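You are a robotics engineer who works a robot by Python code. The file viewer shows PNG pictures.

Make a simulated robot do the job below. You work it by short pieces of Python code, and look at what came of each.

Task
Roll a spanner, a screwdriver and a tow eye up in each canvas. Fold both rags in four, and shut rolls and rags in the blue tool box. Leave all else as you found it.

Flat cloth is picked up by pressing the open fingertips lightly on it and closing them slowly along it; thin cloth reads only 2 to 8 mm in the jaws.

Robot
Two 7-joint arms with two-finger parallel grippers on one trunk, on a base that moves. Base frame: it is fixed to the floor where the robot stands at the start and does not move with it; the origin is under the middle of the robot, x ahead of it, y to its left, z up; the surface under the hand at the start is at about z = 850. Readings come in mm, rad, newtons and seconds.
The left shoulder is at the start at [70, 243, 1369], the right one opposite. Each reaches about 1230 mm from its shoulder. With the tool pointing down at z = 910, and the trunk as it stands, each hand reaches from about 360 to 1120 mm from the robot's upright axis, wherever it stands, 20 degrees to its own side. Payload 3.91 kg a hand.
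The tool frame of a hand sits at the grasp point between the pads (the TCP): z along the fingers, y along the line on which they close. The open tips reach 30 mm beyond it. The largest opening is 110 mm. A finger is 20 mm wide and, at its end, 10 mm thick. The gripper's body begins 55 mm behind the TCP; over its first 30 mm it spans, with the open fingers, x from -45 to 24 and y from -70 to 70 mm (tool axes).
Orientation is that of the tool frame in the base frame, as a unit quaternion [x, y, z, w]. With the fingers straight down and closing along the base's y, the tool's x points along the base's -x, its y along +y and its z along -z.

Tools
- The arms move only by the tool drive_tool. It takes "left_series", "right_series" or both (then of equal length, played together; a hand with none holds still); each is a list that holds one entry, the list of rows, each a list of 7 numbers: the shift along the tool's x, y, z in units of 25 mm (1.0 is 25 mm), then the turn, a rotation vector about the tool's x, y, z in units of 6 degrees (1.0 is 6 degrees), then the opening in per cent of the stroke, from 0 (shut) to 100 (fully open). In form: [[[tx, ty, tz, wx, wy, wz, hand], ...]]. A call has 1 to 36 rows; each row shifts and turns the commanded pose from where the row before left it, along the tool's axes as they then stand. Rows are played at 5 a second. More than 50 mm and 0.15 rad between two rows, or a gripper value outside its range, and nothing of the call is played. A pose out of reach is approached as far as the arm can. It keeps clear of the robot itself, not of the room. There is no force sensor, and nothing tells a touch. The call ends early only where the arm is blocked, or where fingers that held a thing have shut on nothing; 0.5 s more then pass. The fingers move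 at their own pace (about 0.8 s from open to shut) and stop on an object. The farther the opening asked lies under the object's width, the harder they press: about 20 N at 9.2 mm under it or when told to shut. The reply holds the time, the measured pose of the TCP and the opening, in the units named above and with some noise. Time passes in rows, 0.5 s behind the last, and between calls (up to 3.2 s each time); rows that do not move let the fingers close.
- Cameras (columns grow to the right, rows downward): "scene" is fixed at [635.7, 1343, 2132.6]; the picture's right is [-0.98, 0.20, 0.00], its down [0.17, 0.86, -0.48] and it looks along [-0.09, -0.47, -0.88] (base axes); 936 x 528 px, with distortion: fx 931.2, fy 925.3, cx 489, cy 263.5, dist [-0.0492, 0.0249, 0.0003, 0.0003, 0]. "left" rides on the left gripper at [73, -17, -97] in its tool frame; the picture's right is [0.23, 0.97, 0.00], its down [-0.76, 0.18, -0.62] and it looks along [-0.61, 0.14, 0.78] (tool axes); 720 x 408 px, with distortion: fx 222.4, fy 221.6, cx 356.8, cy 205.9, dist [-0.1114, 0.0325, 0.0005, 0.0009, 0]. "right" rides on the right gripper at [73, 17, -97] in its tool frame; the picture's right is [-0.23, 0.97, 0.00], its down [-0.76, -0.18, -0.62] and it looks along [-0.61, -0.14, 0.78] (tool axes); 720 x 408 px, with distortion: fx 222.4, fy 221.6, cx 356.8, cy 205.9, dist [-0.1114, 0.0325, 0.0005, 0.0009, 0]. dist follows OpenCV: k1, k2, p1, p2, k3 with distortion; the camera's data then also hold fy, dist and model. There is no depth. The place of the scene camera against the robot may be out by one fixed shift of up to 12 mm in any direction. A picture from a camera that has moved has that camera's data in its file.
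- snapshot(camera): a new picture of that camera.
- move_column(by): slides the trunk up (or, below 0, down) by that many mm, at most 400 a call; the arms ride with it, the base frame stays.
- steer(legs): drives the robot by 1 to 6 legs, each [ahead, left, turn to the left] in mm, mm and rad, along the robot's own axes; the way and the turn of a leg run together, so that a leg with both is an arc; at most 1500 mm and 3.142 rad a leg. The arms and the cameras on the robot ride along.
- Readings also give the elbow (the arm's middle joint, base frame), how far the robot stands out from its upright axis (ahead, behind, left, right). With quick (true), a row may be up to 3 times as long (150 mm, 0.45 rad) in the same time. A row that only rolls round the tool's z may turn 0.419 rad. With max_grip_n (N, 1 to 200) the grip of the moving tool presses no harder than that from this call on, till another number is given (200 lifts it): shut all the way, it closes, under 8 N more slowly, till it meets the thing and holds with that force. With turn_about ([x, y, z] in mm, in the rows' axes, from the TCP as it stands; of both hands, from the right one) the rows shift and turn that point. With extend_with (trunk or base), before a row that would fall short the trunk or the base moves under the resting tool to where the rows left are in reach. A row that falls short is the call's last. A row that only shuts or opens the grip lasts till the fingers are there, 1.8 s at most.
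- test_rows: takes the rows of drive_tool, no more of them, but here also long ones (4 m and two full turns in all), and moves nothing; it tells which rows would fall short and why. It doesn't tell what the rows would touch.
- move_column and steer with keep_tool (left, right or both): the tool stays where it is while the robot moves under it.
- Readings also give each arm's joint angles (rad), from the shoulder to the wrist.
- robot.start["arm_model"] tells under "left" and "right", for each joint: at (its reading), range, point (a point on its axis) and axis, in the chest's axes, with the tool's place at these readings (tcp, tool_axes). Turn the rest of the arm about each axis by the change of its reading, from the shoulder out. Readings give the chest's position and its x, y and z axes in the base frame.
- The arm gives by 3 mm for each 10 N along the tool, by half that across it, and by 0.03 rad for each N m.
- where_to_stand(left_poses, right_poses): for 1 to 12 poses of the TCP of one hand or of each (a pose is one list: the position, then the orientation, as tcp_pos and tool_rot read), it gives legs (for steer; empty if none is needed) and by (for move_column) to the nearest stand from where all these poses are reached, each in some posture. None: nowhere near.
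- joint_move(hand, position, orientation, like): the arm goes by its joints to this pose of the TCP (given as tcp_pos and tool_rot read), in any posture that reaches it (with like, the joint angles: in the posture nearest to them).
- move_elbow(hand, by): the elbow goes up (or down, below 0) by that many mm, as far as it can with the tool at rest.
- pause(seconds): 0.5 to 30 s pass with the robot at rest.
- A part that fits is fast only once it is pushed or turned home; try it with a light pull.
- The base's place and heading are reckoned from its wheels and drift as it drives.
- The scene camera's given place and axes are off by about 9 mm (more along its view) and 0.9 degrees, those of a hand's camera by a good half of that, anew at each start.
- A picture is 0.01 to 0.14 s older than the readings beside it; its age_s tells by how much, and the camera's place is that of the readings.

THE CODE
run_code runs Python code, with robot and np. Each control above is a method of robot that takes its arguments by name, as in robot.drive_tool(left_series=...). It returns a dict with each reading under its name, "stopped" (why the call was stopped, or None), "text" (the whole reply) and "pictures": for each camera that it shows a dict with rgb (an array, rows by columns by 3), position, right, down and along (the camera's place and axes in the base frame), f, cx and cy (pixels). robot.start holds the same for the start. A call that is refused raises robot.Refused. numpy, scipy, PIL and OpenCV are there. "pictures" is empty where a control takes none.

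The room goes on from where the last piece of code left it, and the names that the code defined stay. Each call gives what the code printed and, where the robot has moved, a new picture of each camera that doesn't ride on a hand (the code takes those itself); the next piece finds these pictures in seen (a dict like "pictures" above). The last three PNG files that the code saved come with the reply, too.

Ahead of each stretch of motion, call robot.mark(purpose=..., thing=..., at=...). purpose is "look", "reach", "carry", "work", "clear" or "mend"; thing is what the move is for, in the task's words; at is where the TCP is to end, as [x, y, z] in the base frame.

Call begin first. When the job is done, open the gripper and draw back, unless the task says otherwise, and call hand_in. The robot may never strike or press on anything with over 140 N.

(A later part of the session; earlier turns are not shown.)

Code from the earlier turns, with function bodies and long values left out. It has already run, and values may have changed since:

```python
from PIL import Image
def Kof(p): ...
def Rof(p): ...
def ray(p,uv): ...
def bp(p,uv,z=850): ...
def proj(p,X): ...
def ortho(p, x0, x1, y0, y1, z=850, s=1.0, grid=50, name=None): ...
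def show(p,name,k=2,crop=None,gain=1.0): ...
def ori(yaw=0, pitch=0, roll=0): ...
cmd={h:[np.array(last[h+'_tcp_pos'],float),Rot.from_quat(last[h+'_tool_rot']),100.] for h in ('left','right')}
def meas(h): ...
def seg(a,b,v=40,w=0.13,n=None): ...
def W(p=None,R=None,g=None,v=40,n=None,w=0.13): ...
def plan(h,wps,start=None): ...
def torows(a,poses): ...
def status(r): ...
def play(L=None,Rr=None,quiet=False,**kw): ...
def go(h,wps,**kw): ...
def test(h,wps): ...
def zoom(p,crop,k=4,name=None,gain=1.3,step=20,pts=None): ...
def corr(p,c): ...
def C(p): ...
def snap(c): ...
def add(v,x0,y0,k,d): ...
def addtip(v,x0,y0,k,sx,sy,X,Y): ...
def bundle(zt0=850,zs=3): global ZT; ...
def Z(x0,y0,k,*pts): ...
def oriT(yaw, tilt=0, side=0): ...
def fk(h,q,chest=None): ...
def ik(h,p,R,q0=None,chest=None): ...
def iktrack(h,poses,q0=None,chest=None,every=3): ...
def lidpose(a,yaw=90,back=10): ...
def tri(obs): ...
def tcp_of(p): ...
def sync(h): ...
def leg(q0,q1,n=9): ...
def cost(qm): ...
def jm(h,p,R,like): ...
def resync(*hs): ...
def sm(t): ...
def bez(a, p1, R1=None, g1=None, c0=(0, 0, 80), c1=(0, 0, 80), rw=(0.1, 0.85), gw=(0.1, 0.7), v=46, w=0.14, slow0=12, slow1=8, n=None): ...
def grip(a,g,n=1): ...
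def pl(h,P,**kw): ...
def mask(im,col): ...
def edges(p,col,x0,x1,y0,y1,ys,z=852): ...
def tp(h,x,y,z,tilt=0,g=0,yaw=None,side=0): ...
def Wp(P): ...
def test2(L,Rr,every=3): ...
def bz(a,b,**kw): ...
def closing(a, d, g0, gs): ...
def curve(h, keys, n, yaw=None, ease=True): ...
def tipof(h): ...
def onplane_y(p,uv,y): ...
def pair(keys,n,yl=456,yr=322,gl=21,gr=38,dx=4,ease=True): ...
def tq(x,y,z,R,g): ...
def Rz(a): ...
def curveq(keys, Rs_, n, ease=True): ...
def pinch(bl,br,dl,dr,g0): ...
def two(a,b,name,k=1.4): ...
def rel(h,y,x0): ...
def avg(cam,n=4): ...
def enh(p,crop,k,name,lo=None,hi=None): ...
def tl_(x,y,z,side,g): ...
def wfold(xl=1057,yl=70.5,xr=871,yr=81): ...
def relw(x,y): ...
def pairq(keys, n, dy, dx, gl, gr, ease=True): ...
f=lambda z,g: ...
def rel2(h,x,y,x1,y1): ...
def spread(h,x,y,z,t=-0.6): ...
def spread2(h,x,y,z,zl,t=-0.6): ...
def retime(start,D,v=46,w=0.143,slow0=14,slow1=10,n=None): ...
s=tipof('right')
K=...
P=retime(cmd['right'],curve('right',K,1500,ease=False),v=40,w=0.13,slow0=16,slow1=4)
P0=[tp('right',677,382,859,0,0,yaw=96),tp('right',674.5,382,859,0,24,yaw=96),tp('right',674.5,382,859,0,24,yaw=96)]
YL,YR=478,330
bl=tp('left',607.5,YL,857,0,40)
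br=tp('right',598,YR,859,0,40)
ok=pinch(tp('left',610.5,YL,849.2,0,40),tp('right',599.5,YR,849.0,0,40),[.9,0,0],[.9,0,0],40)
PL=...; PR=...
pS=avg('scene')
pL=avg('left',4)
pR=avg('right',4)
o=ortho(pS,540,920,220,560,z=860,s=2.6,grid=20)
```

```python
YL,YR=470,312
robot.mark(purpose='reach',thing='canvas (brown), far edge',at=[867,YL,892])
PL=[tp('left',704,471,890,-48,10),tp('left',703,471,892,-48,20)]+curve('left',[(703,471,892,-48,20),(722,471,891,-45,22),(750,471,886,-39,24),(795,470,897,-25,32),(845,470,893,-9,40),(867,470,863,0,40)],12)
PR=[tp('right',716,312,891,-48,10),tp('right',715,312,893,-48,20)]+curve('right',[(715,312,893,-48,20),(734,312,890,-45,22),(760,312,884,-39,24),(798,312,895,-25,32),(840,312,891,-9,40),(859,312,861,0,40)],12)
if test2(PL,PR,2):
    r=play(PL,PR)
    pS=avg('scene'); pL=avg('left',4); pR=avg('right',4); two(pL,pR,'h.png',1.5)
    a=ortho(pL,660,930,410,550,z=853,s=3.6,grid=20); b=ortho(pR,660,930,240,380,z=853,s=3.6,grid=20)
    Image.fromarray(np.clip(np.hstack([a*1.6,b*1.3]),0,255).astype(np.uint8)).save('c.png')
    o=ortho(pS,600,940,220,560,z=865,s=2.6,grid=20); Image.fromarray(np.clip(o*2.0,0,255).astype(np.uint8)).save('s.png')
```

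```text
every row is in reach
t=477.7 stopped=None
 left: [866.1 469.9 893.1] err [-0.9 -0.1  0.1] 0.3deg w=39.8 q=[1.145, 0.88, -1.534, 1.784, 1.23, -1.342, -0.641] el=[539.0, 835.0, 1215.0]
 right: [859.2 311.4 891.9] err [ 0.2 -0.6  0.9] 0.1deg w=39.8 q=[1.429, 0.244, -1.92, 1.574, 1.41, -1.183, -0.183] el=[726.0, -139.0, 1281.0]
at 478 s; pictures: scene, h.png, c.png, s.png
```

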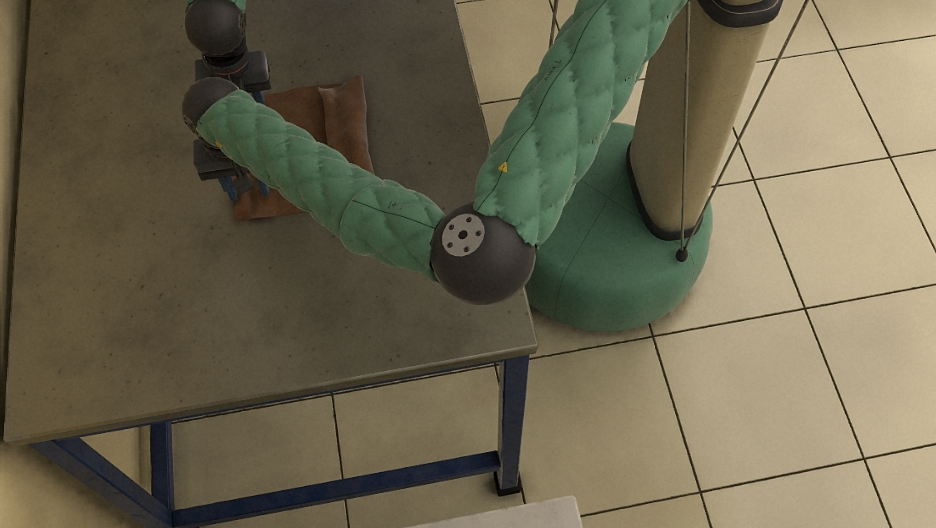

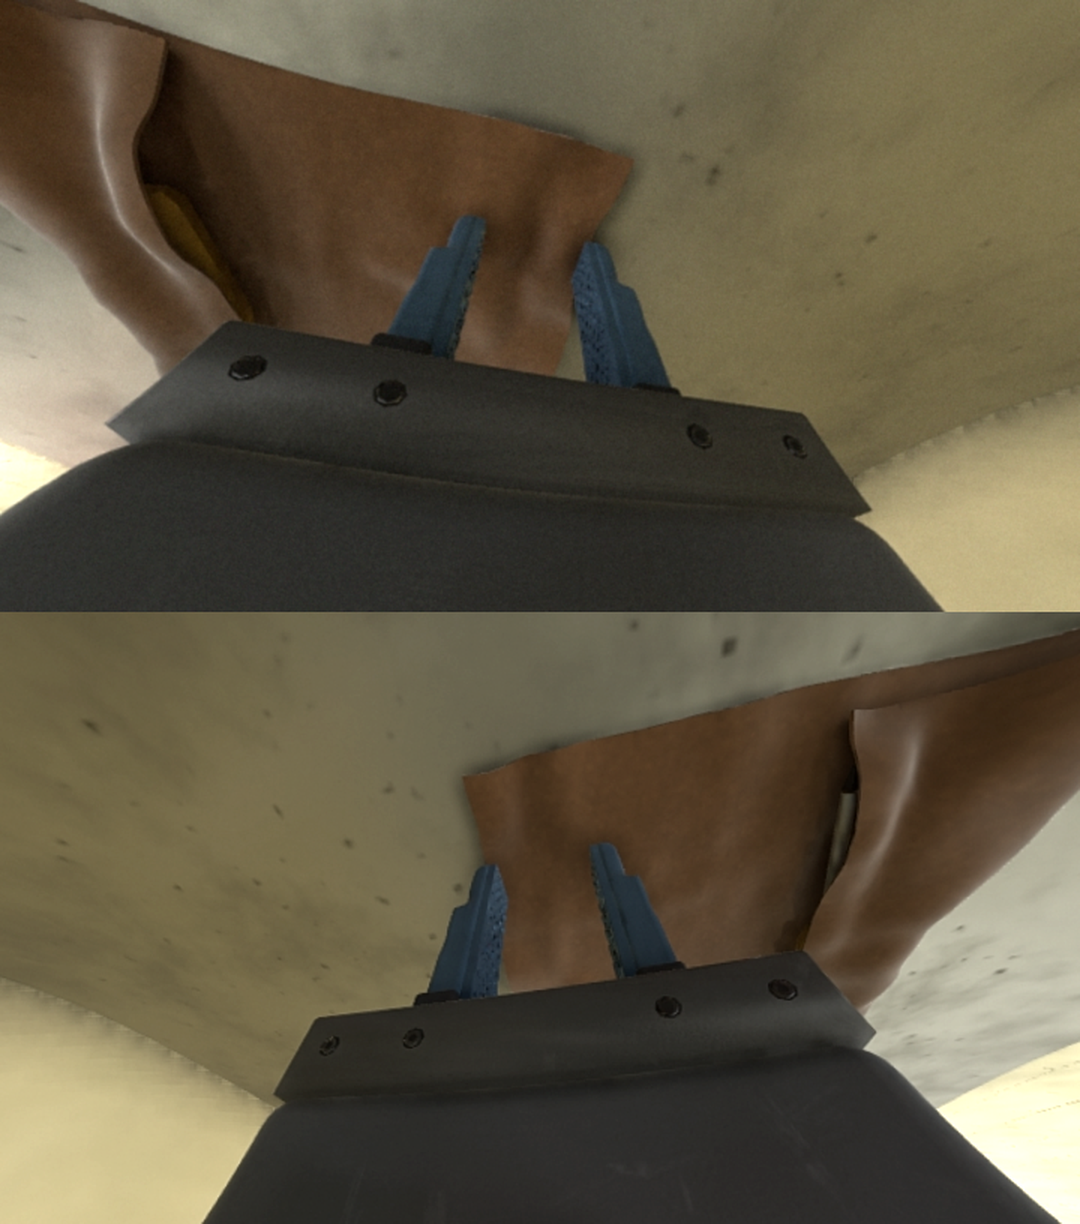

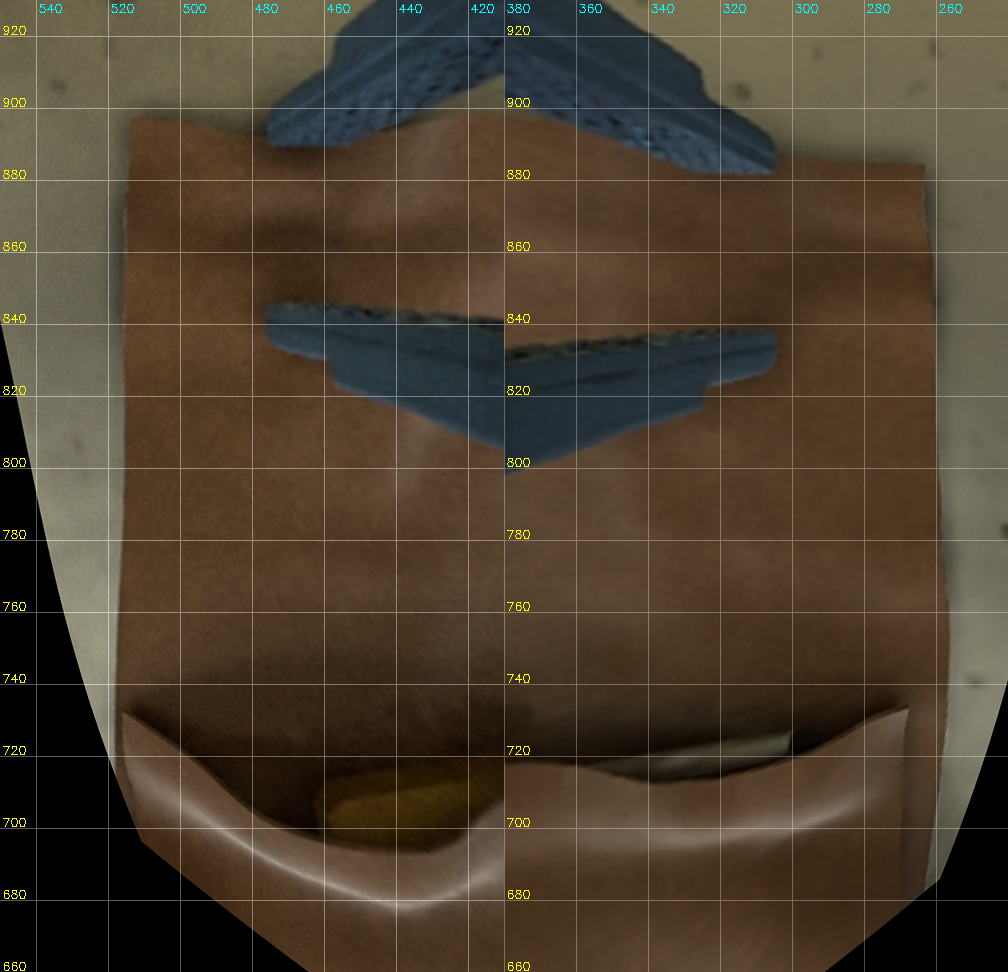

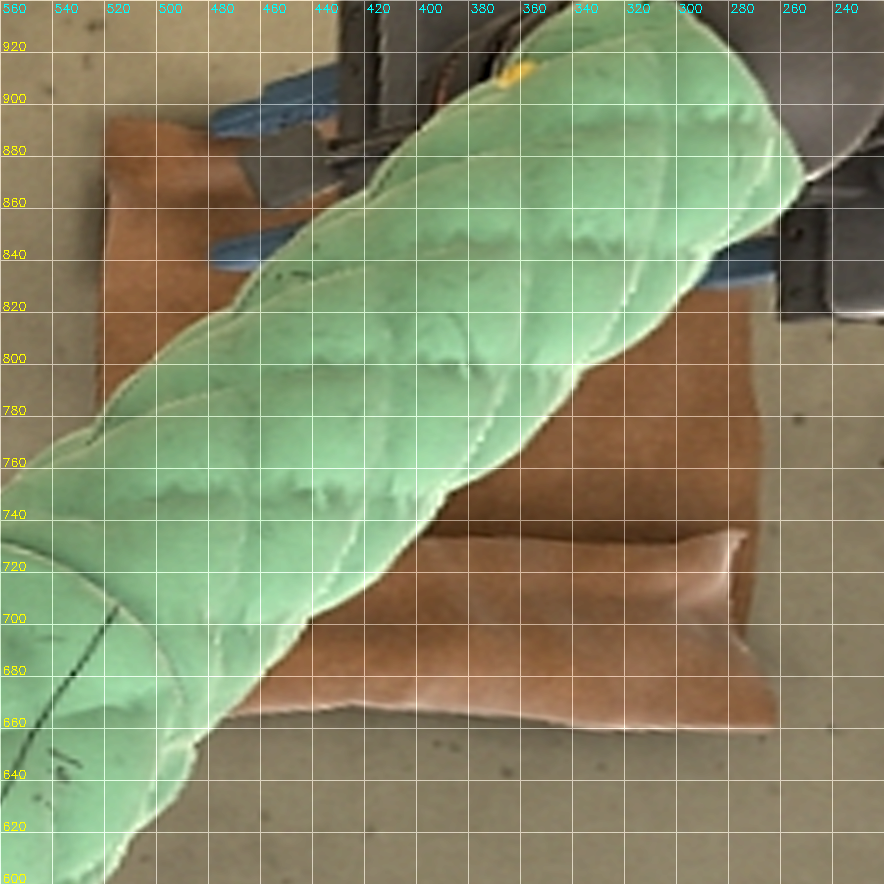

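```python
ok=pinch(tp('left',867,YL,849.0,0,40),tp('right',861.5,YR,848.8,0,40),[-.9,0,0],[-.9,0,0],40)
if ok:
    xl,xr=tipof('left')[0],tipof('right')[0]
    PL=curve('left',[(xl,YL,849.0,0,0),(837,YL,900,6,0),(788,YL+1,956,14,0),(722,YL+1,977,22,0),(660,YL+2,956,29,0),(621,YL+2,910,35,0),(610,YL+2,864,40,0)],18)
    PR=curve('right',[(xr,YR,848.8,0,0),(834,YR,897,6,0),(790,YR+1,946,14,0),(730,YR+1,966,22,0),(673,YR+2,947,29,0),(638,YR+2,906,35,0),(626,YR+2,864,40,0)],18)
    if test2(PL,PR,2):
        robot.mark(purpose='work',thing='canvas (brown): wind it round the tools',at=PL[-1][0].tolist())
        r=play(PL,PR)
pS=avg('scene'); pL=avg('left',4); pR=avg('right',4); two(pL,pR,'h.png',1.5)
o=ortho(pS,540,880,220,560,z=865,s=2.6,grid=20); Image.fromarray(np.clip(o*2.0,0,255).astype(np.uint8)).save('s.png')
```

```text
t=480.2 stopped=None
 left: [848.9 469.7 881.7] err [-0.1 -0.3  2.7] 0.3deg w=6.3 q=[1.119, 0.892, -1.538, 1.81, 1.201, -1.326, -0.611] el=[530.0, 840.0, 1210.0]
 right: [844.6 311.8 881.8] err [ 1.1 -0.2  3. ] 0.5deg w=8.3 q=[1.422, 0.241, -1.937, 1.595, 1.384, -1.173, -0.147] el=[726.0, -138.0, 1277.0]
every row is in reach
t=484.3 stopped=None
 left: [589.4 472.2 886.3] err [-1.3  0.2 -0.7] 0.1deg w=3.4 q=[0.789, 1.192, -1.707, 2.452, -0.045, -1.26, 0.061] el=[361.0, 931.0, 1200.0]
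 right: [607.1 314.  886.9] err [ 0.4  0.  -0.1] 0.3deg w=8.3 q=[1.414, 0.086, -2.215, 2.157, 0.497, -1.618, 0.784] el=[731.0, -59.0, 1261.1]
at 484 s; pictures: scene, h.png, s.png
```

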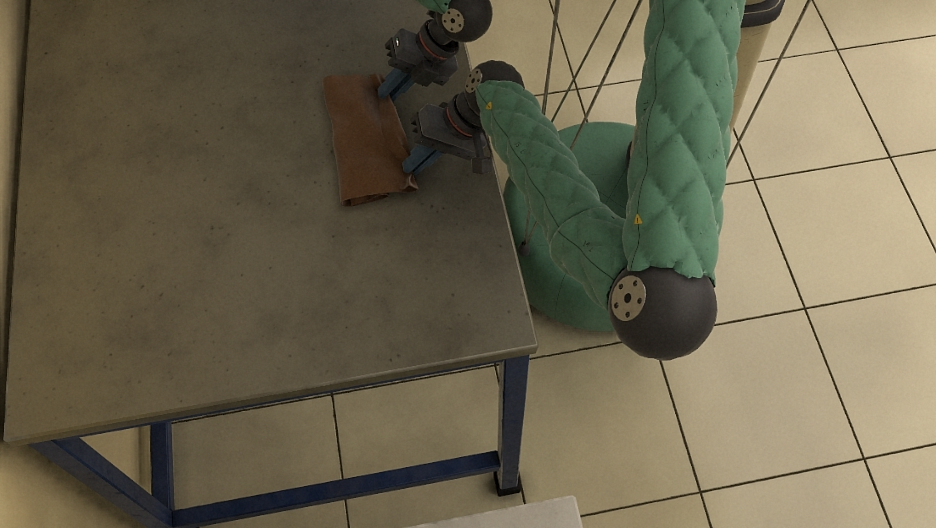

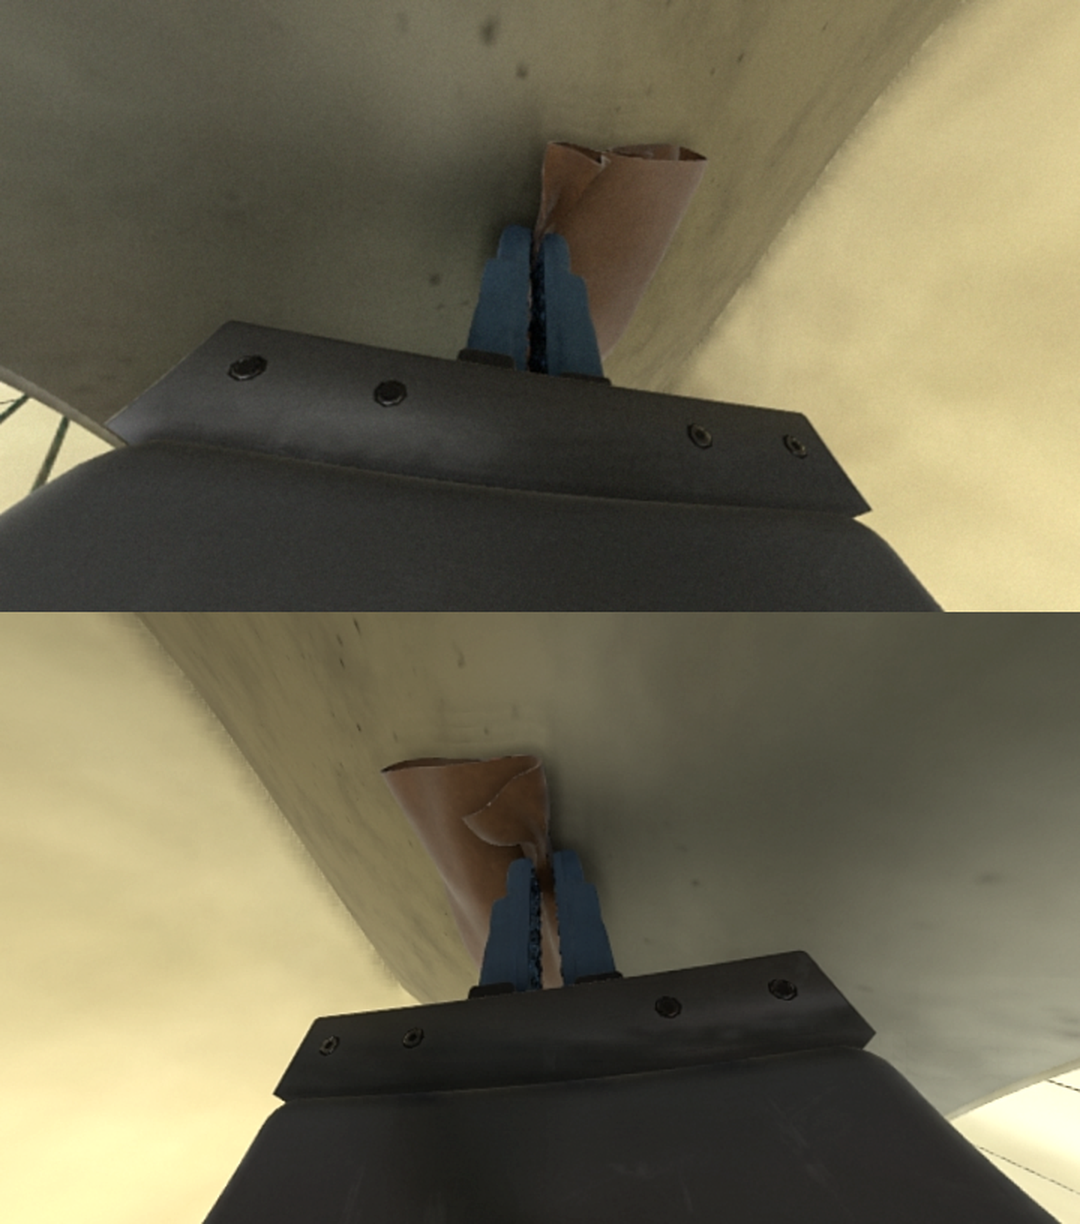

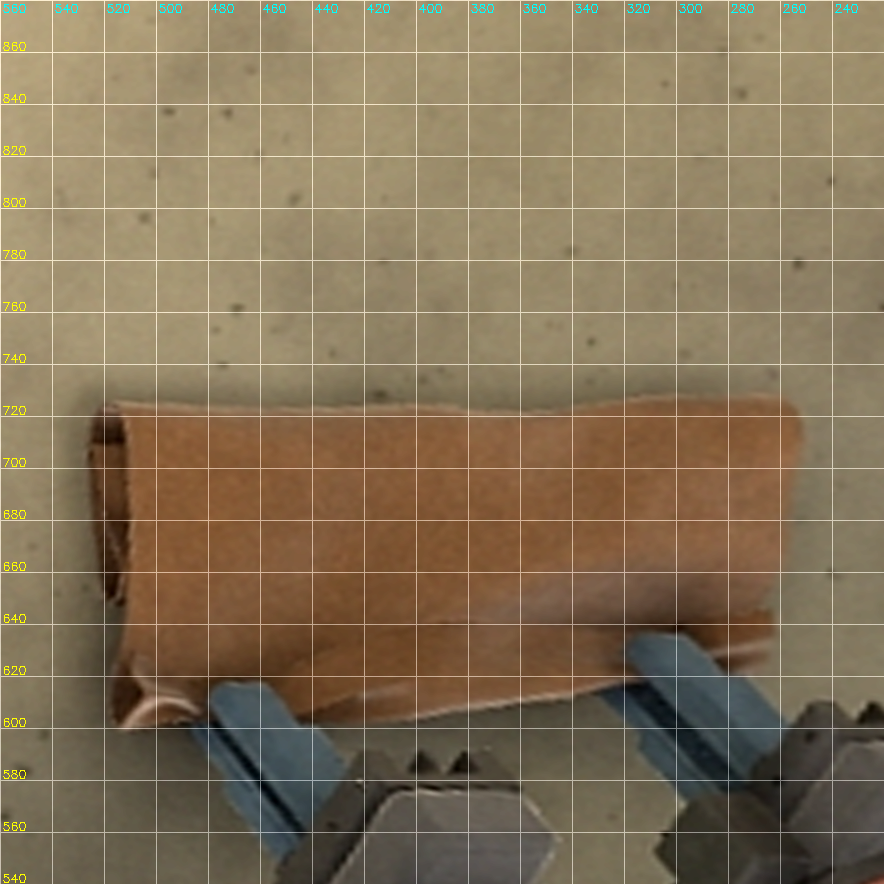

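```python
def rel3(h,x,y,x1,y1,g1):
    P=[tp(h,x+1,y,866,40,12),tp(h,x+2,y,868,39,24)]
    P+=curve(h,[(x+2,y,868,39,24),(x-16,y,867,33,24),(x-34,y,868,26,24),(x-44,y,888,18,36),(x-15,(y+y1)/2,922,9,70),(x1-14,y1,925,2,g1),(x1,y1,908,0,g1)],15)
    return P
PL=rel3('left',610,472,675,446,100); PR=rel3('right',626,314,684,297,104)
if test2(PL,PR,1):
    robot.mark(purpose='reach',thing='canvas roll (brown)',at=PL[-1][0].tolist())
    r=play(PL,PR)
    pS=avg('scene'); pL=avg('left',4); pR=avg('right',4); two(pL,pR,'h.png',1.6)
    a=ortho(pL,540,780,400,560,z=860,s=3.6,grid=20); b=ortho(pR,540,780,220,380,z=860,s=3.6,grid=20)
    Image.fromarray(np.clip(np.hstack([a*1.6,b*1.3]),0,255).astype(np.uint8)).save('c.png')
    o=ortho(pS,540,880,220,560,z=865,s=2.6,grid=20); Image.fromarray(np.clip(o*2.0,0,255).astype(np.uint8)).save('s.png')
```

```text
every row is in reach
t=488.2 stopped=None
 left: [673.8 445.9 937.1] err [-1.2 -0.1 -0.9] 0.3deg w=99.7 q=[1.093, 1.051, -1.56, 2.243, 1.117, -1.405, -0.344] el=[466.0, 893.0, 1230.0]
 right: [684.4 296.7 937.8] err [ 0.4 -0.3 -0.2] 0.4deg w=103.7 q=[1.471, 0.312, -1.948, 1.998, 1.29, -1.241, 0.182] el=[722.0, -176.0, 1303.0]
at 488 s; pictures: scene, h.png, c.png, s.png
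```

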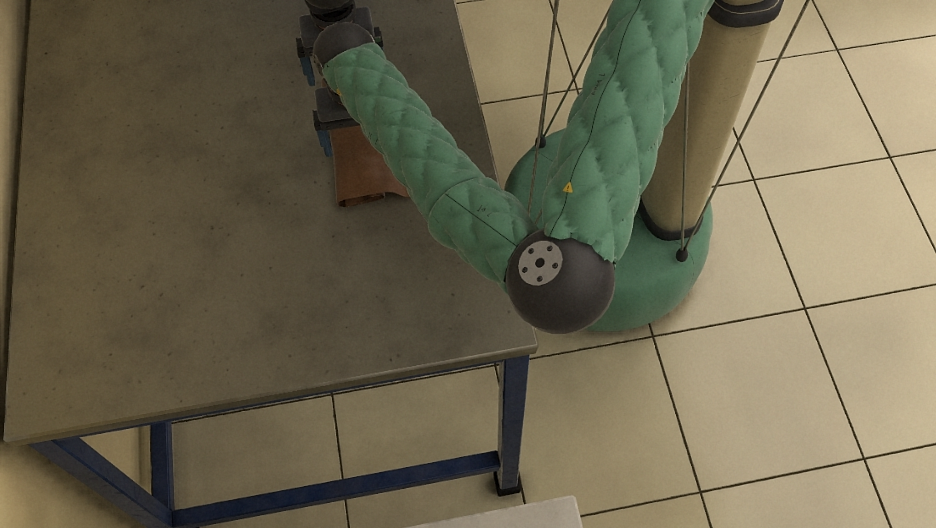

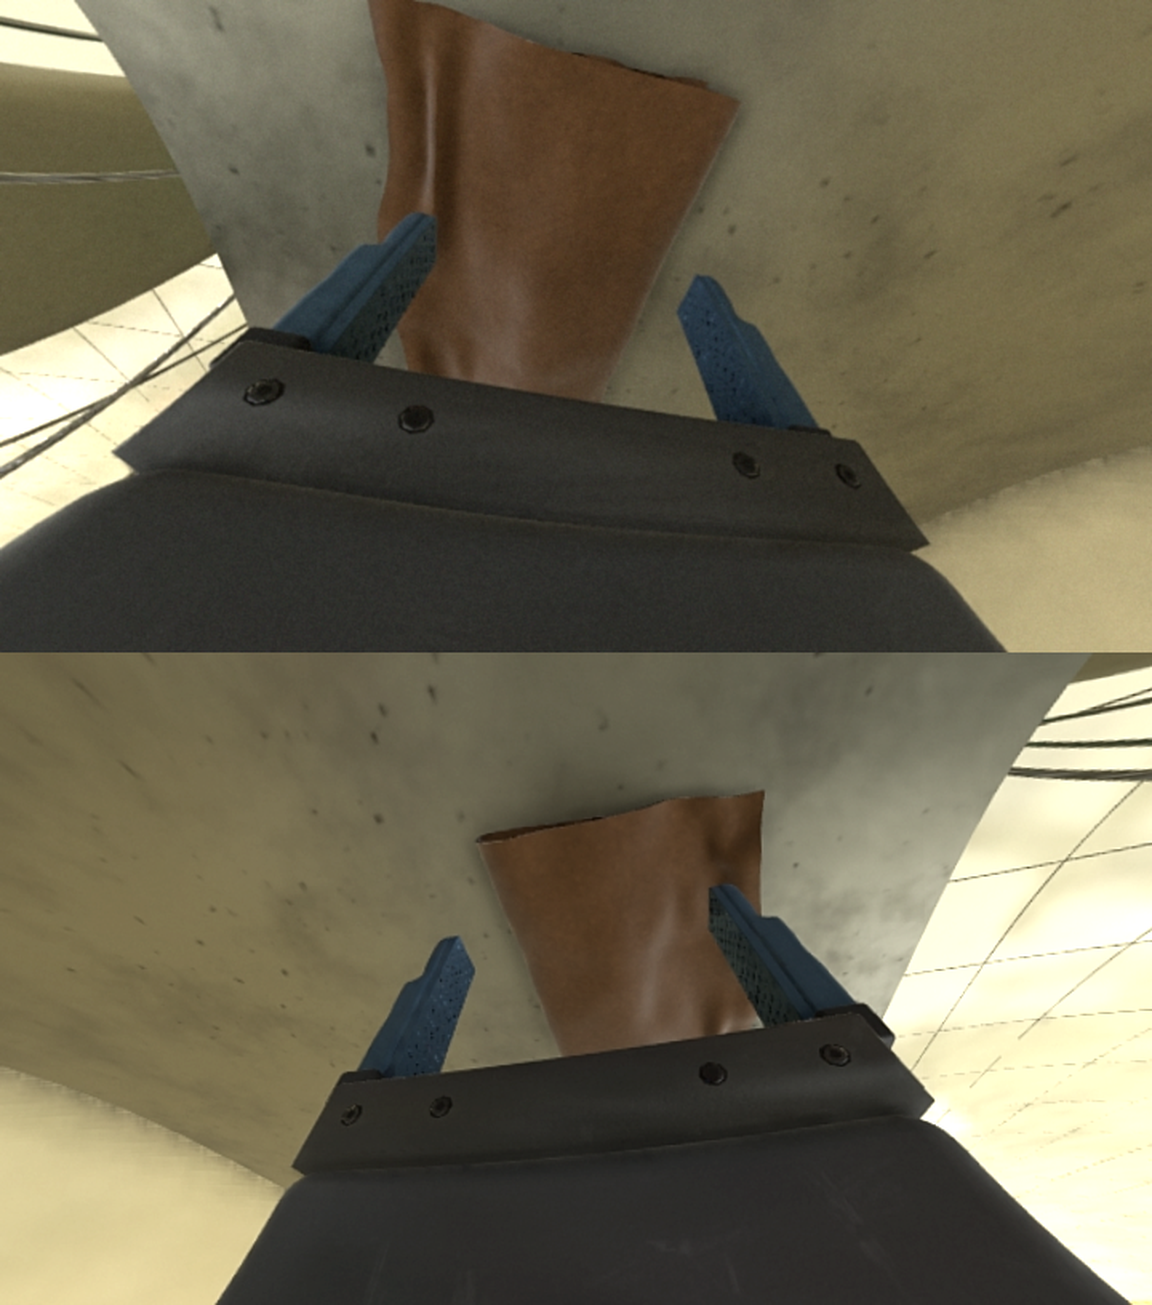

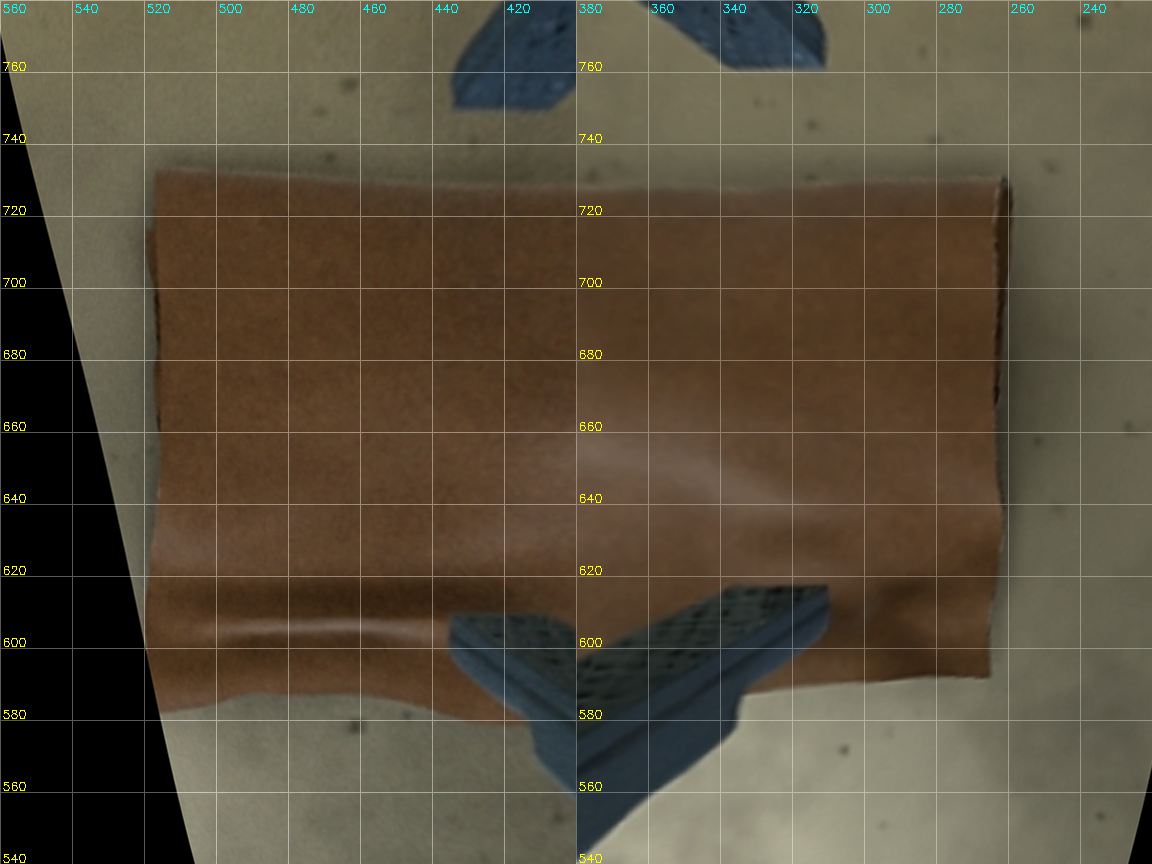

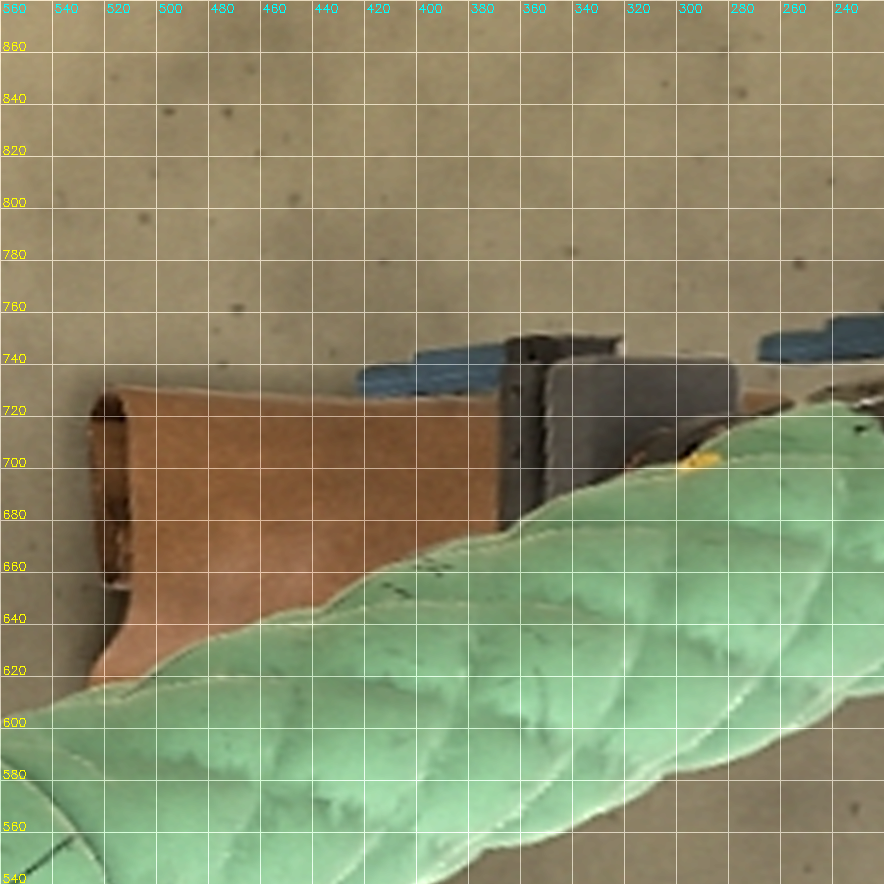

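```python
YL,YR=446,296
bl=tp('left',688,YL,854.6,0,97); br=tp('right',688,YR,853.8,0,100)
PL=bz(cmd['left'],bl,c0=(8,0,-12),c1=(0,0,25),slow0=18,slow1=4,n=5); PR=bz(cmd['right'],br,c0=(3,0,-12),c1=(0,0,25),slow0=18,slow1=4,n=5)
PL+=[tp('left',x,YL,854.2,0,g) for x,g in [(688.5,88),(689.5,79),(690.5,70),(691.5,61),(692,52),(692,42),(692,30),(692,15),(692,0),(692,0)]]
PR+=[tp('right',x,YR,853.4,0,g) for x,g in [(688.5,91),(689,82),(690,73),(690.5,64),(691,55),(691,45),(691,33),(691,18),(691,0),(691,0)]]
r=play(PL,PR,max_grip_n=24)
pS=avg('scene'); pL=avg('left',4); pR=avg('right',4); two(pL,pR,'h.png',1.6)
o=ortho(pS,540,880,220,560,z=865,s=2.6,grid=20); Image.fromarray(np.clip(o*2.0,0,255).astype(np.uint8)).save('s.png')
```

```text
t=493.9 stopped=None
 left: [691.1 445.2 884. ] err [-0.9 -0.8 -0.2] 0.4deg w=25.4 q=[1.054, 1.011, -1.597, 2.149, 1.073, -1.337, -0.368] el=[475.0, 881.0, 1210.0]
 right: [691.5 296.8 884.2] err [0.5 0.8 0.8] 0.2deg w=12.8 q=[1.412, 0.297, -1.984, 1.929, 1.239, -1.201, 0.159] el=[718.0, -168.0, 1270.0]
at 494 s; pictures: scene, h.png, s.png
```

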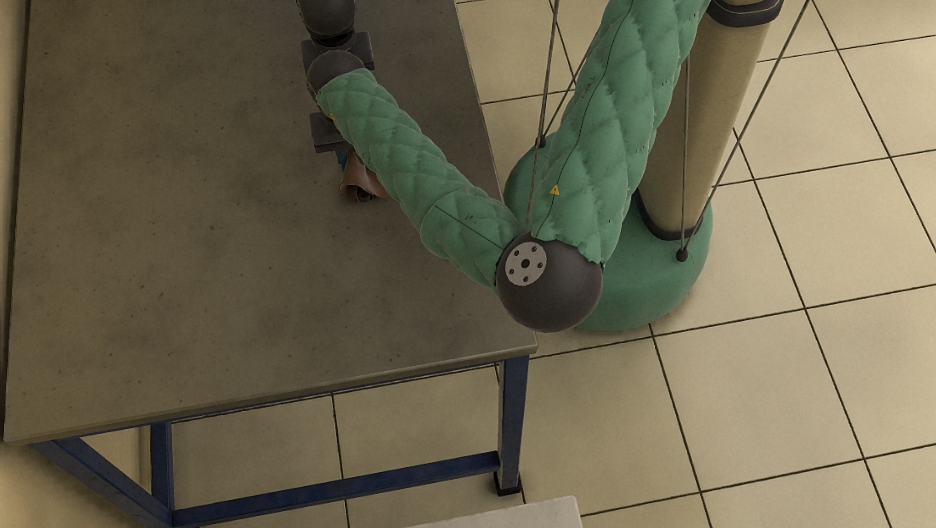

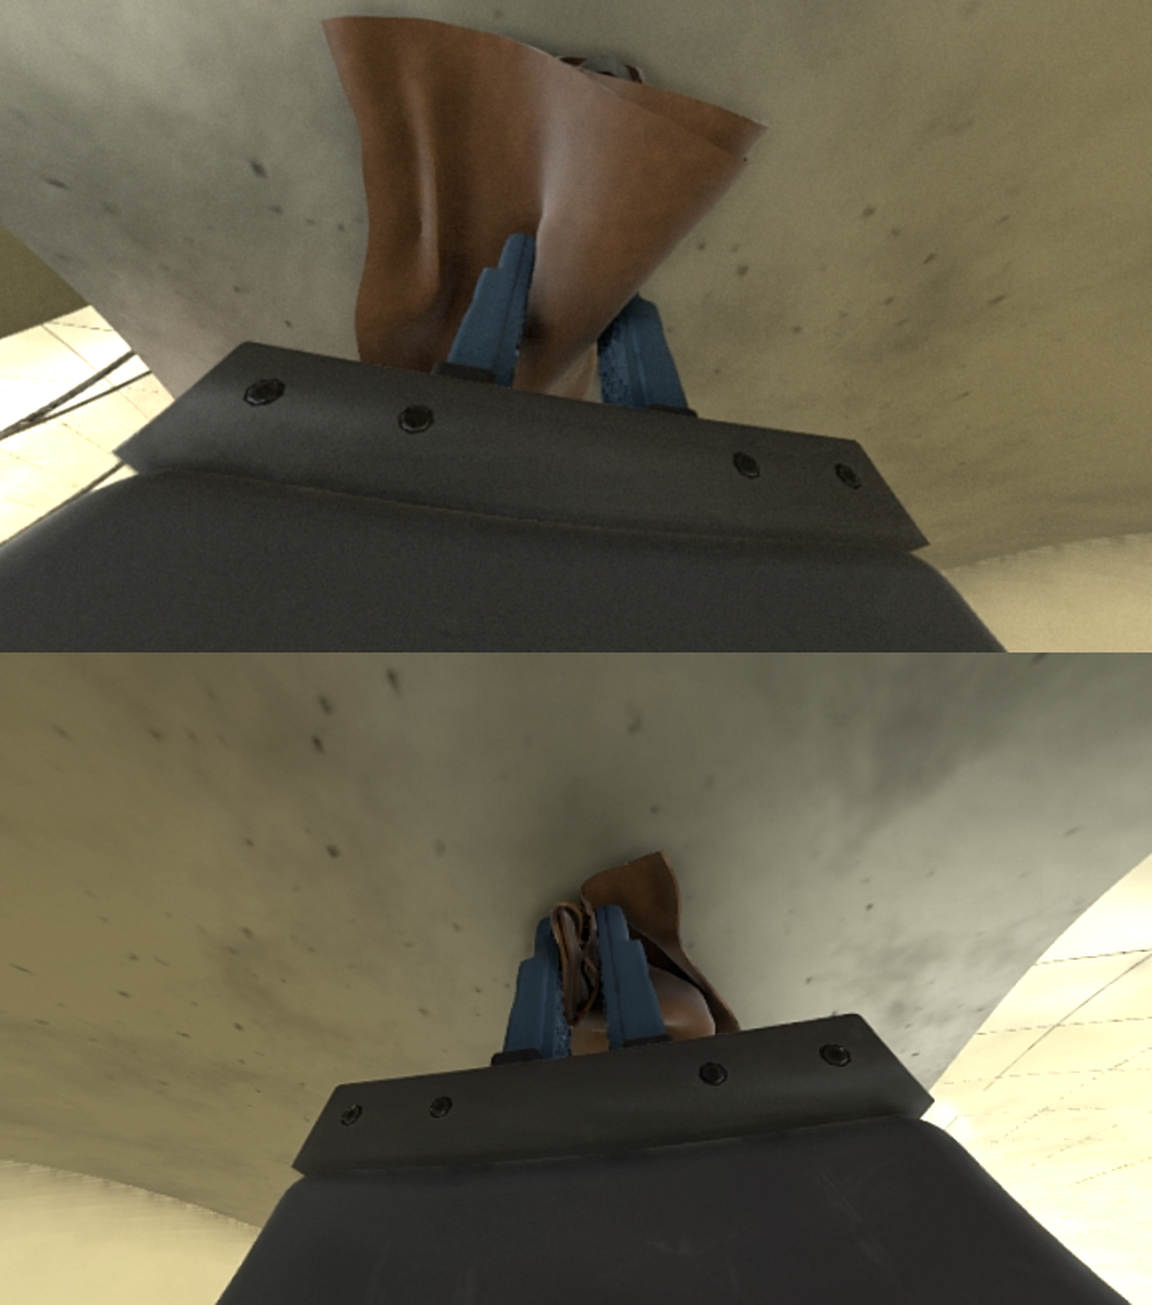

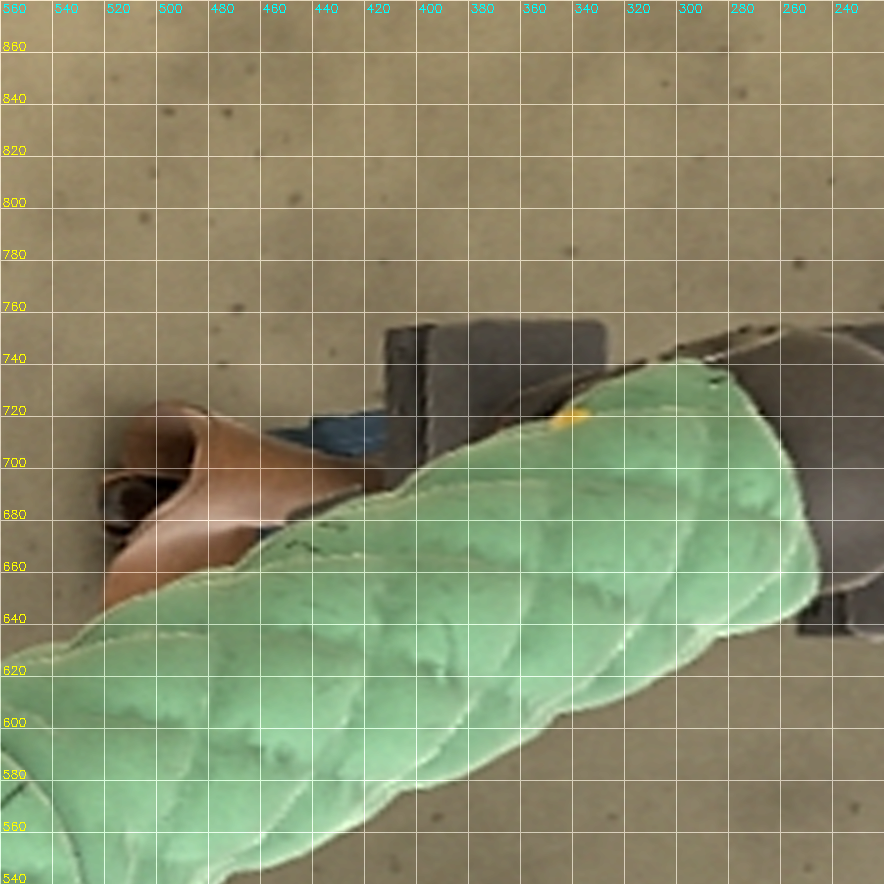

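```python
pL=avg('left',8); pR=avg('right',8); pS=avg('scene',8)
zoom(pL,(300,10,500,110),6,'a.png',gain=2.2)
zoom(pR,(300,110,480,260),6,'b.png',gain=2.0)
zoom(pS,(325,150,405,215),13,'c.png',gain=2.6,step=10)
```

```text
at 494 s; pictures: a.png, b.png, c.png
```

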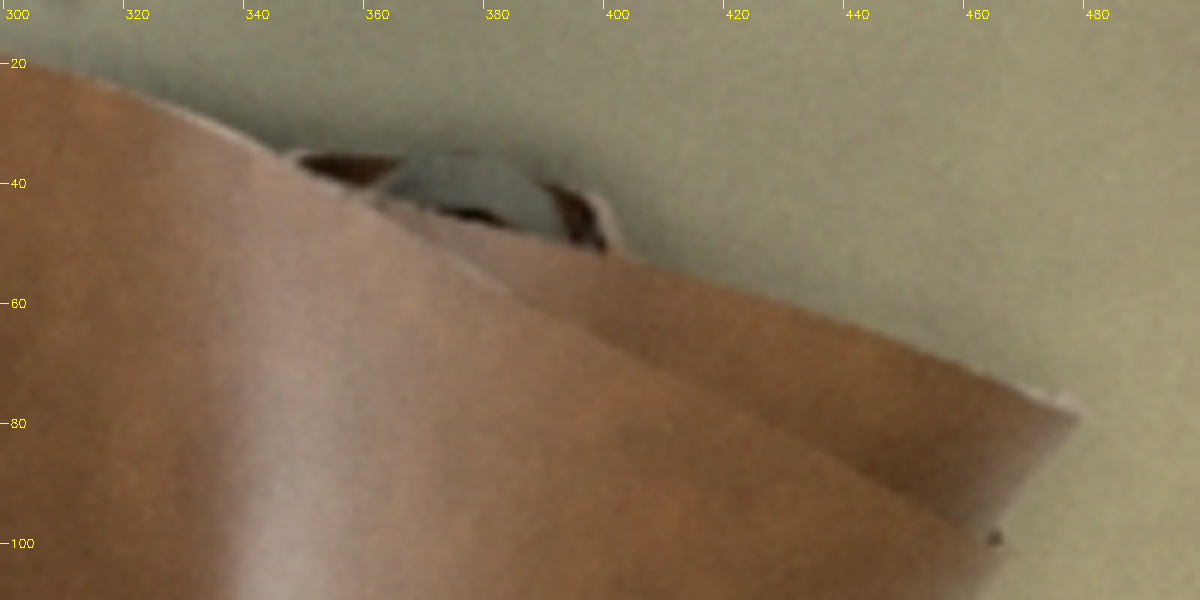

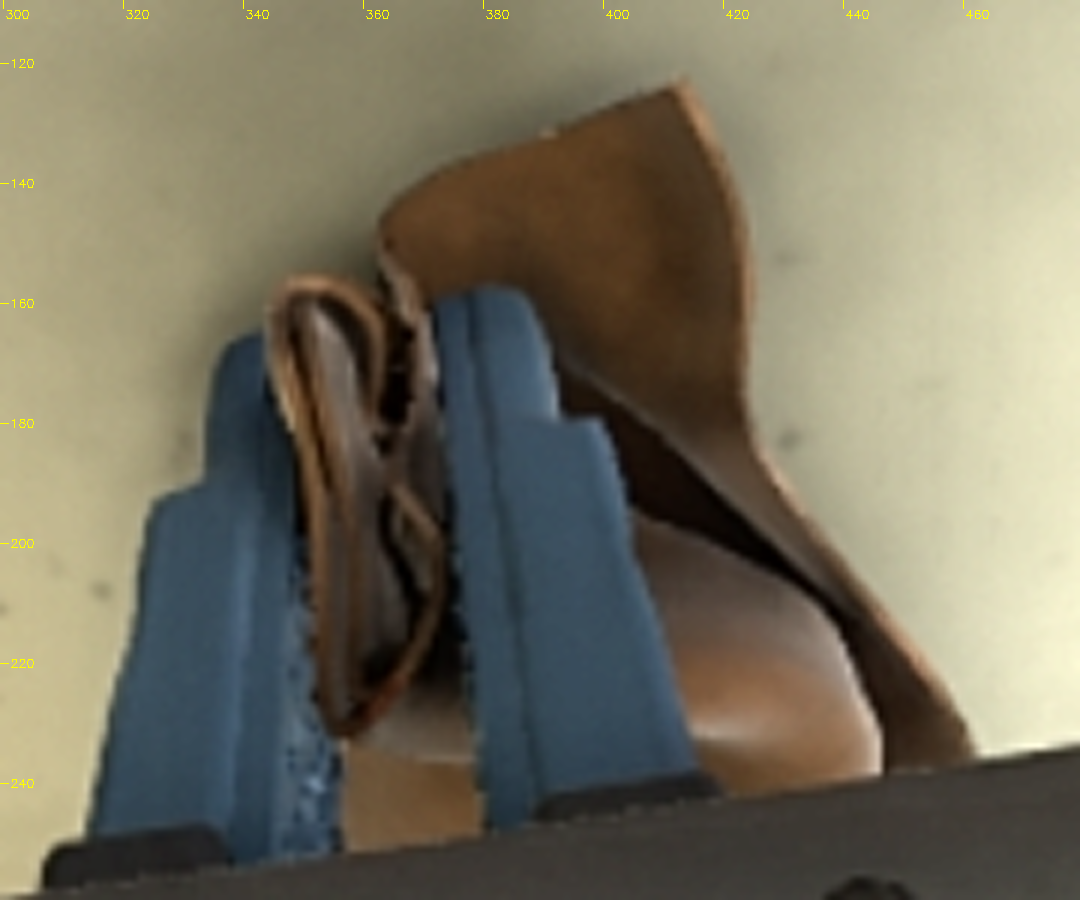

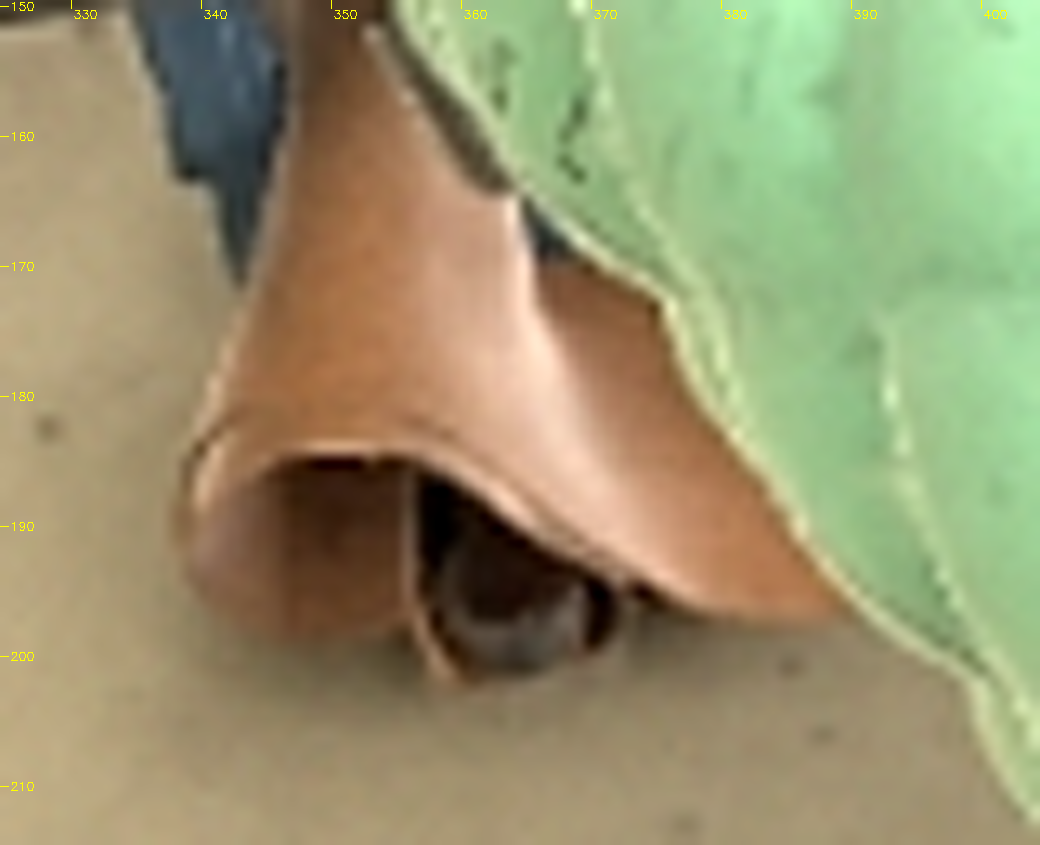

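```python
robot.mark(purpose='carry',thing='canvas roll (brown)',at=[640,-205,895])
PL=[tp('left',692,YL,854.2+dz,0,0) for dz in (2,6,13,23,35,46)]
PR=[tp('right',691,YR+dy,853.4+dz*1.06,0,0) for dz,dy in ((2,1),(6,2),(13,3),(23,3),(35,3),(46,3))]
r=play(PL,PR,max_grip_n=30)
pS=avg('scene'); pL=avg('left',4); pR=avg('right',4); two(pL,pR,'h.png',1.6)
zoom(pS,(305,130,415,215),10,'c.png',gain=2.4,step=10)
```

```text
t=495.6 stopped=None
 left: [690.9 446.4 929.8] err [-1.1  0.4 -0.4] 0.3deg w=25.0 q=[1.098, 1.033, -1.562, 2.199, 1.129, -1.395, -0.365] el=[473.0, 888.0, 1228.0]
 right: [691.1 298.7 932.3] err [ 0.1 -0.3  0.1] 0.2deg w=11.0 q=[1.468, 0.305, -1.951, 1.976, 1.295, -1.237, 0.171] el=[722.0, -172.0, 1301.0]
at 497 s; pictures: scene, h.png, c.png
```

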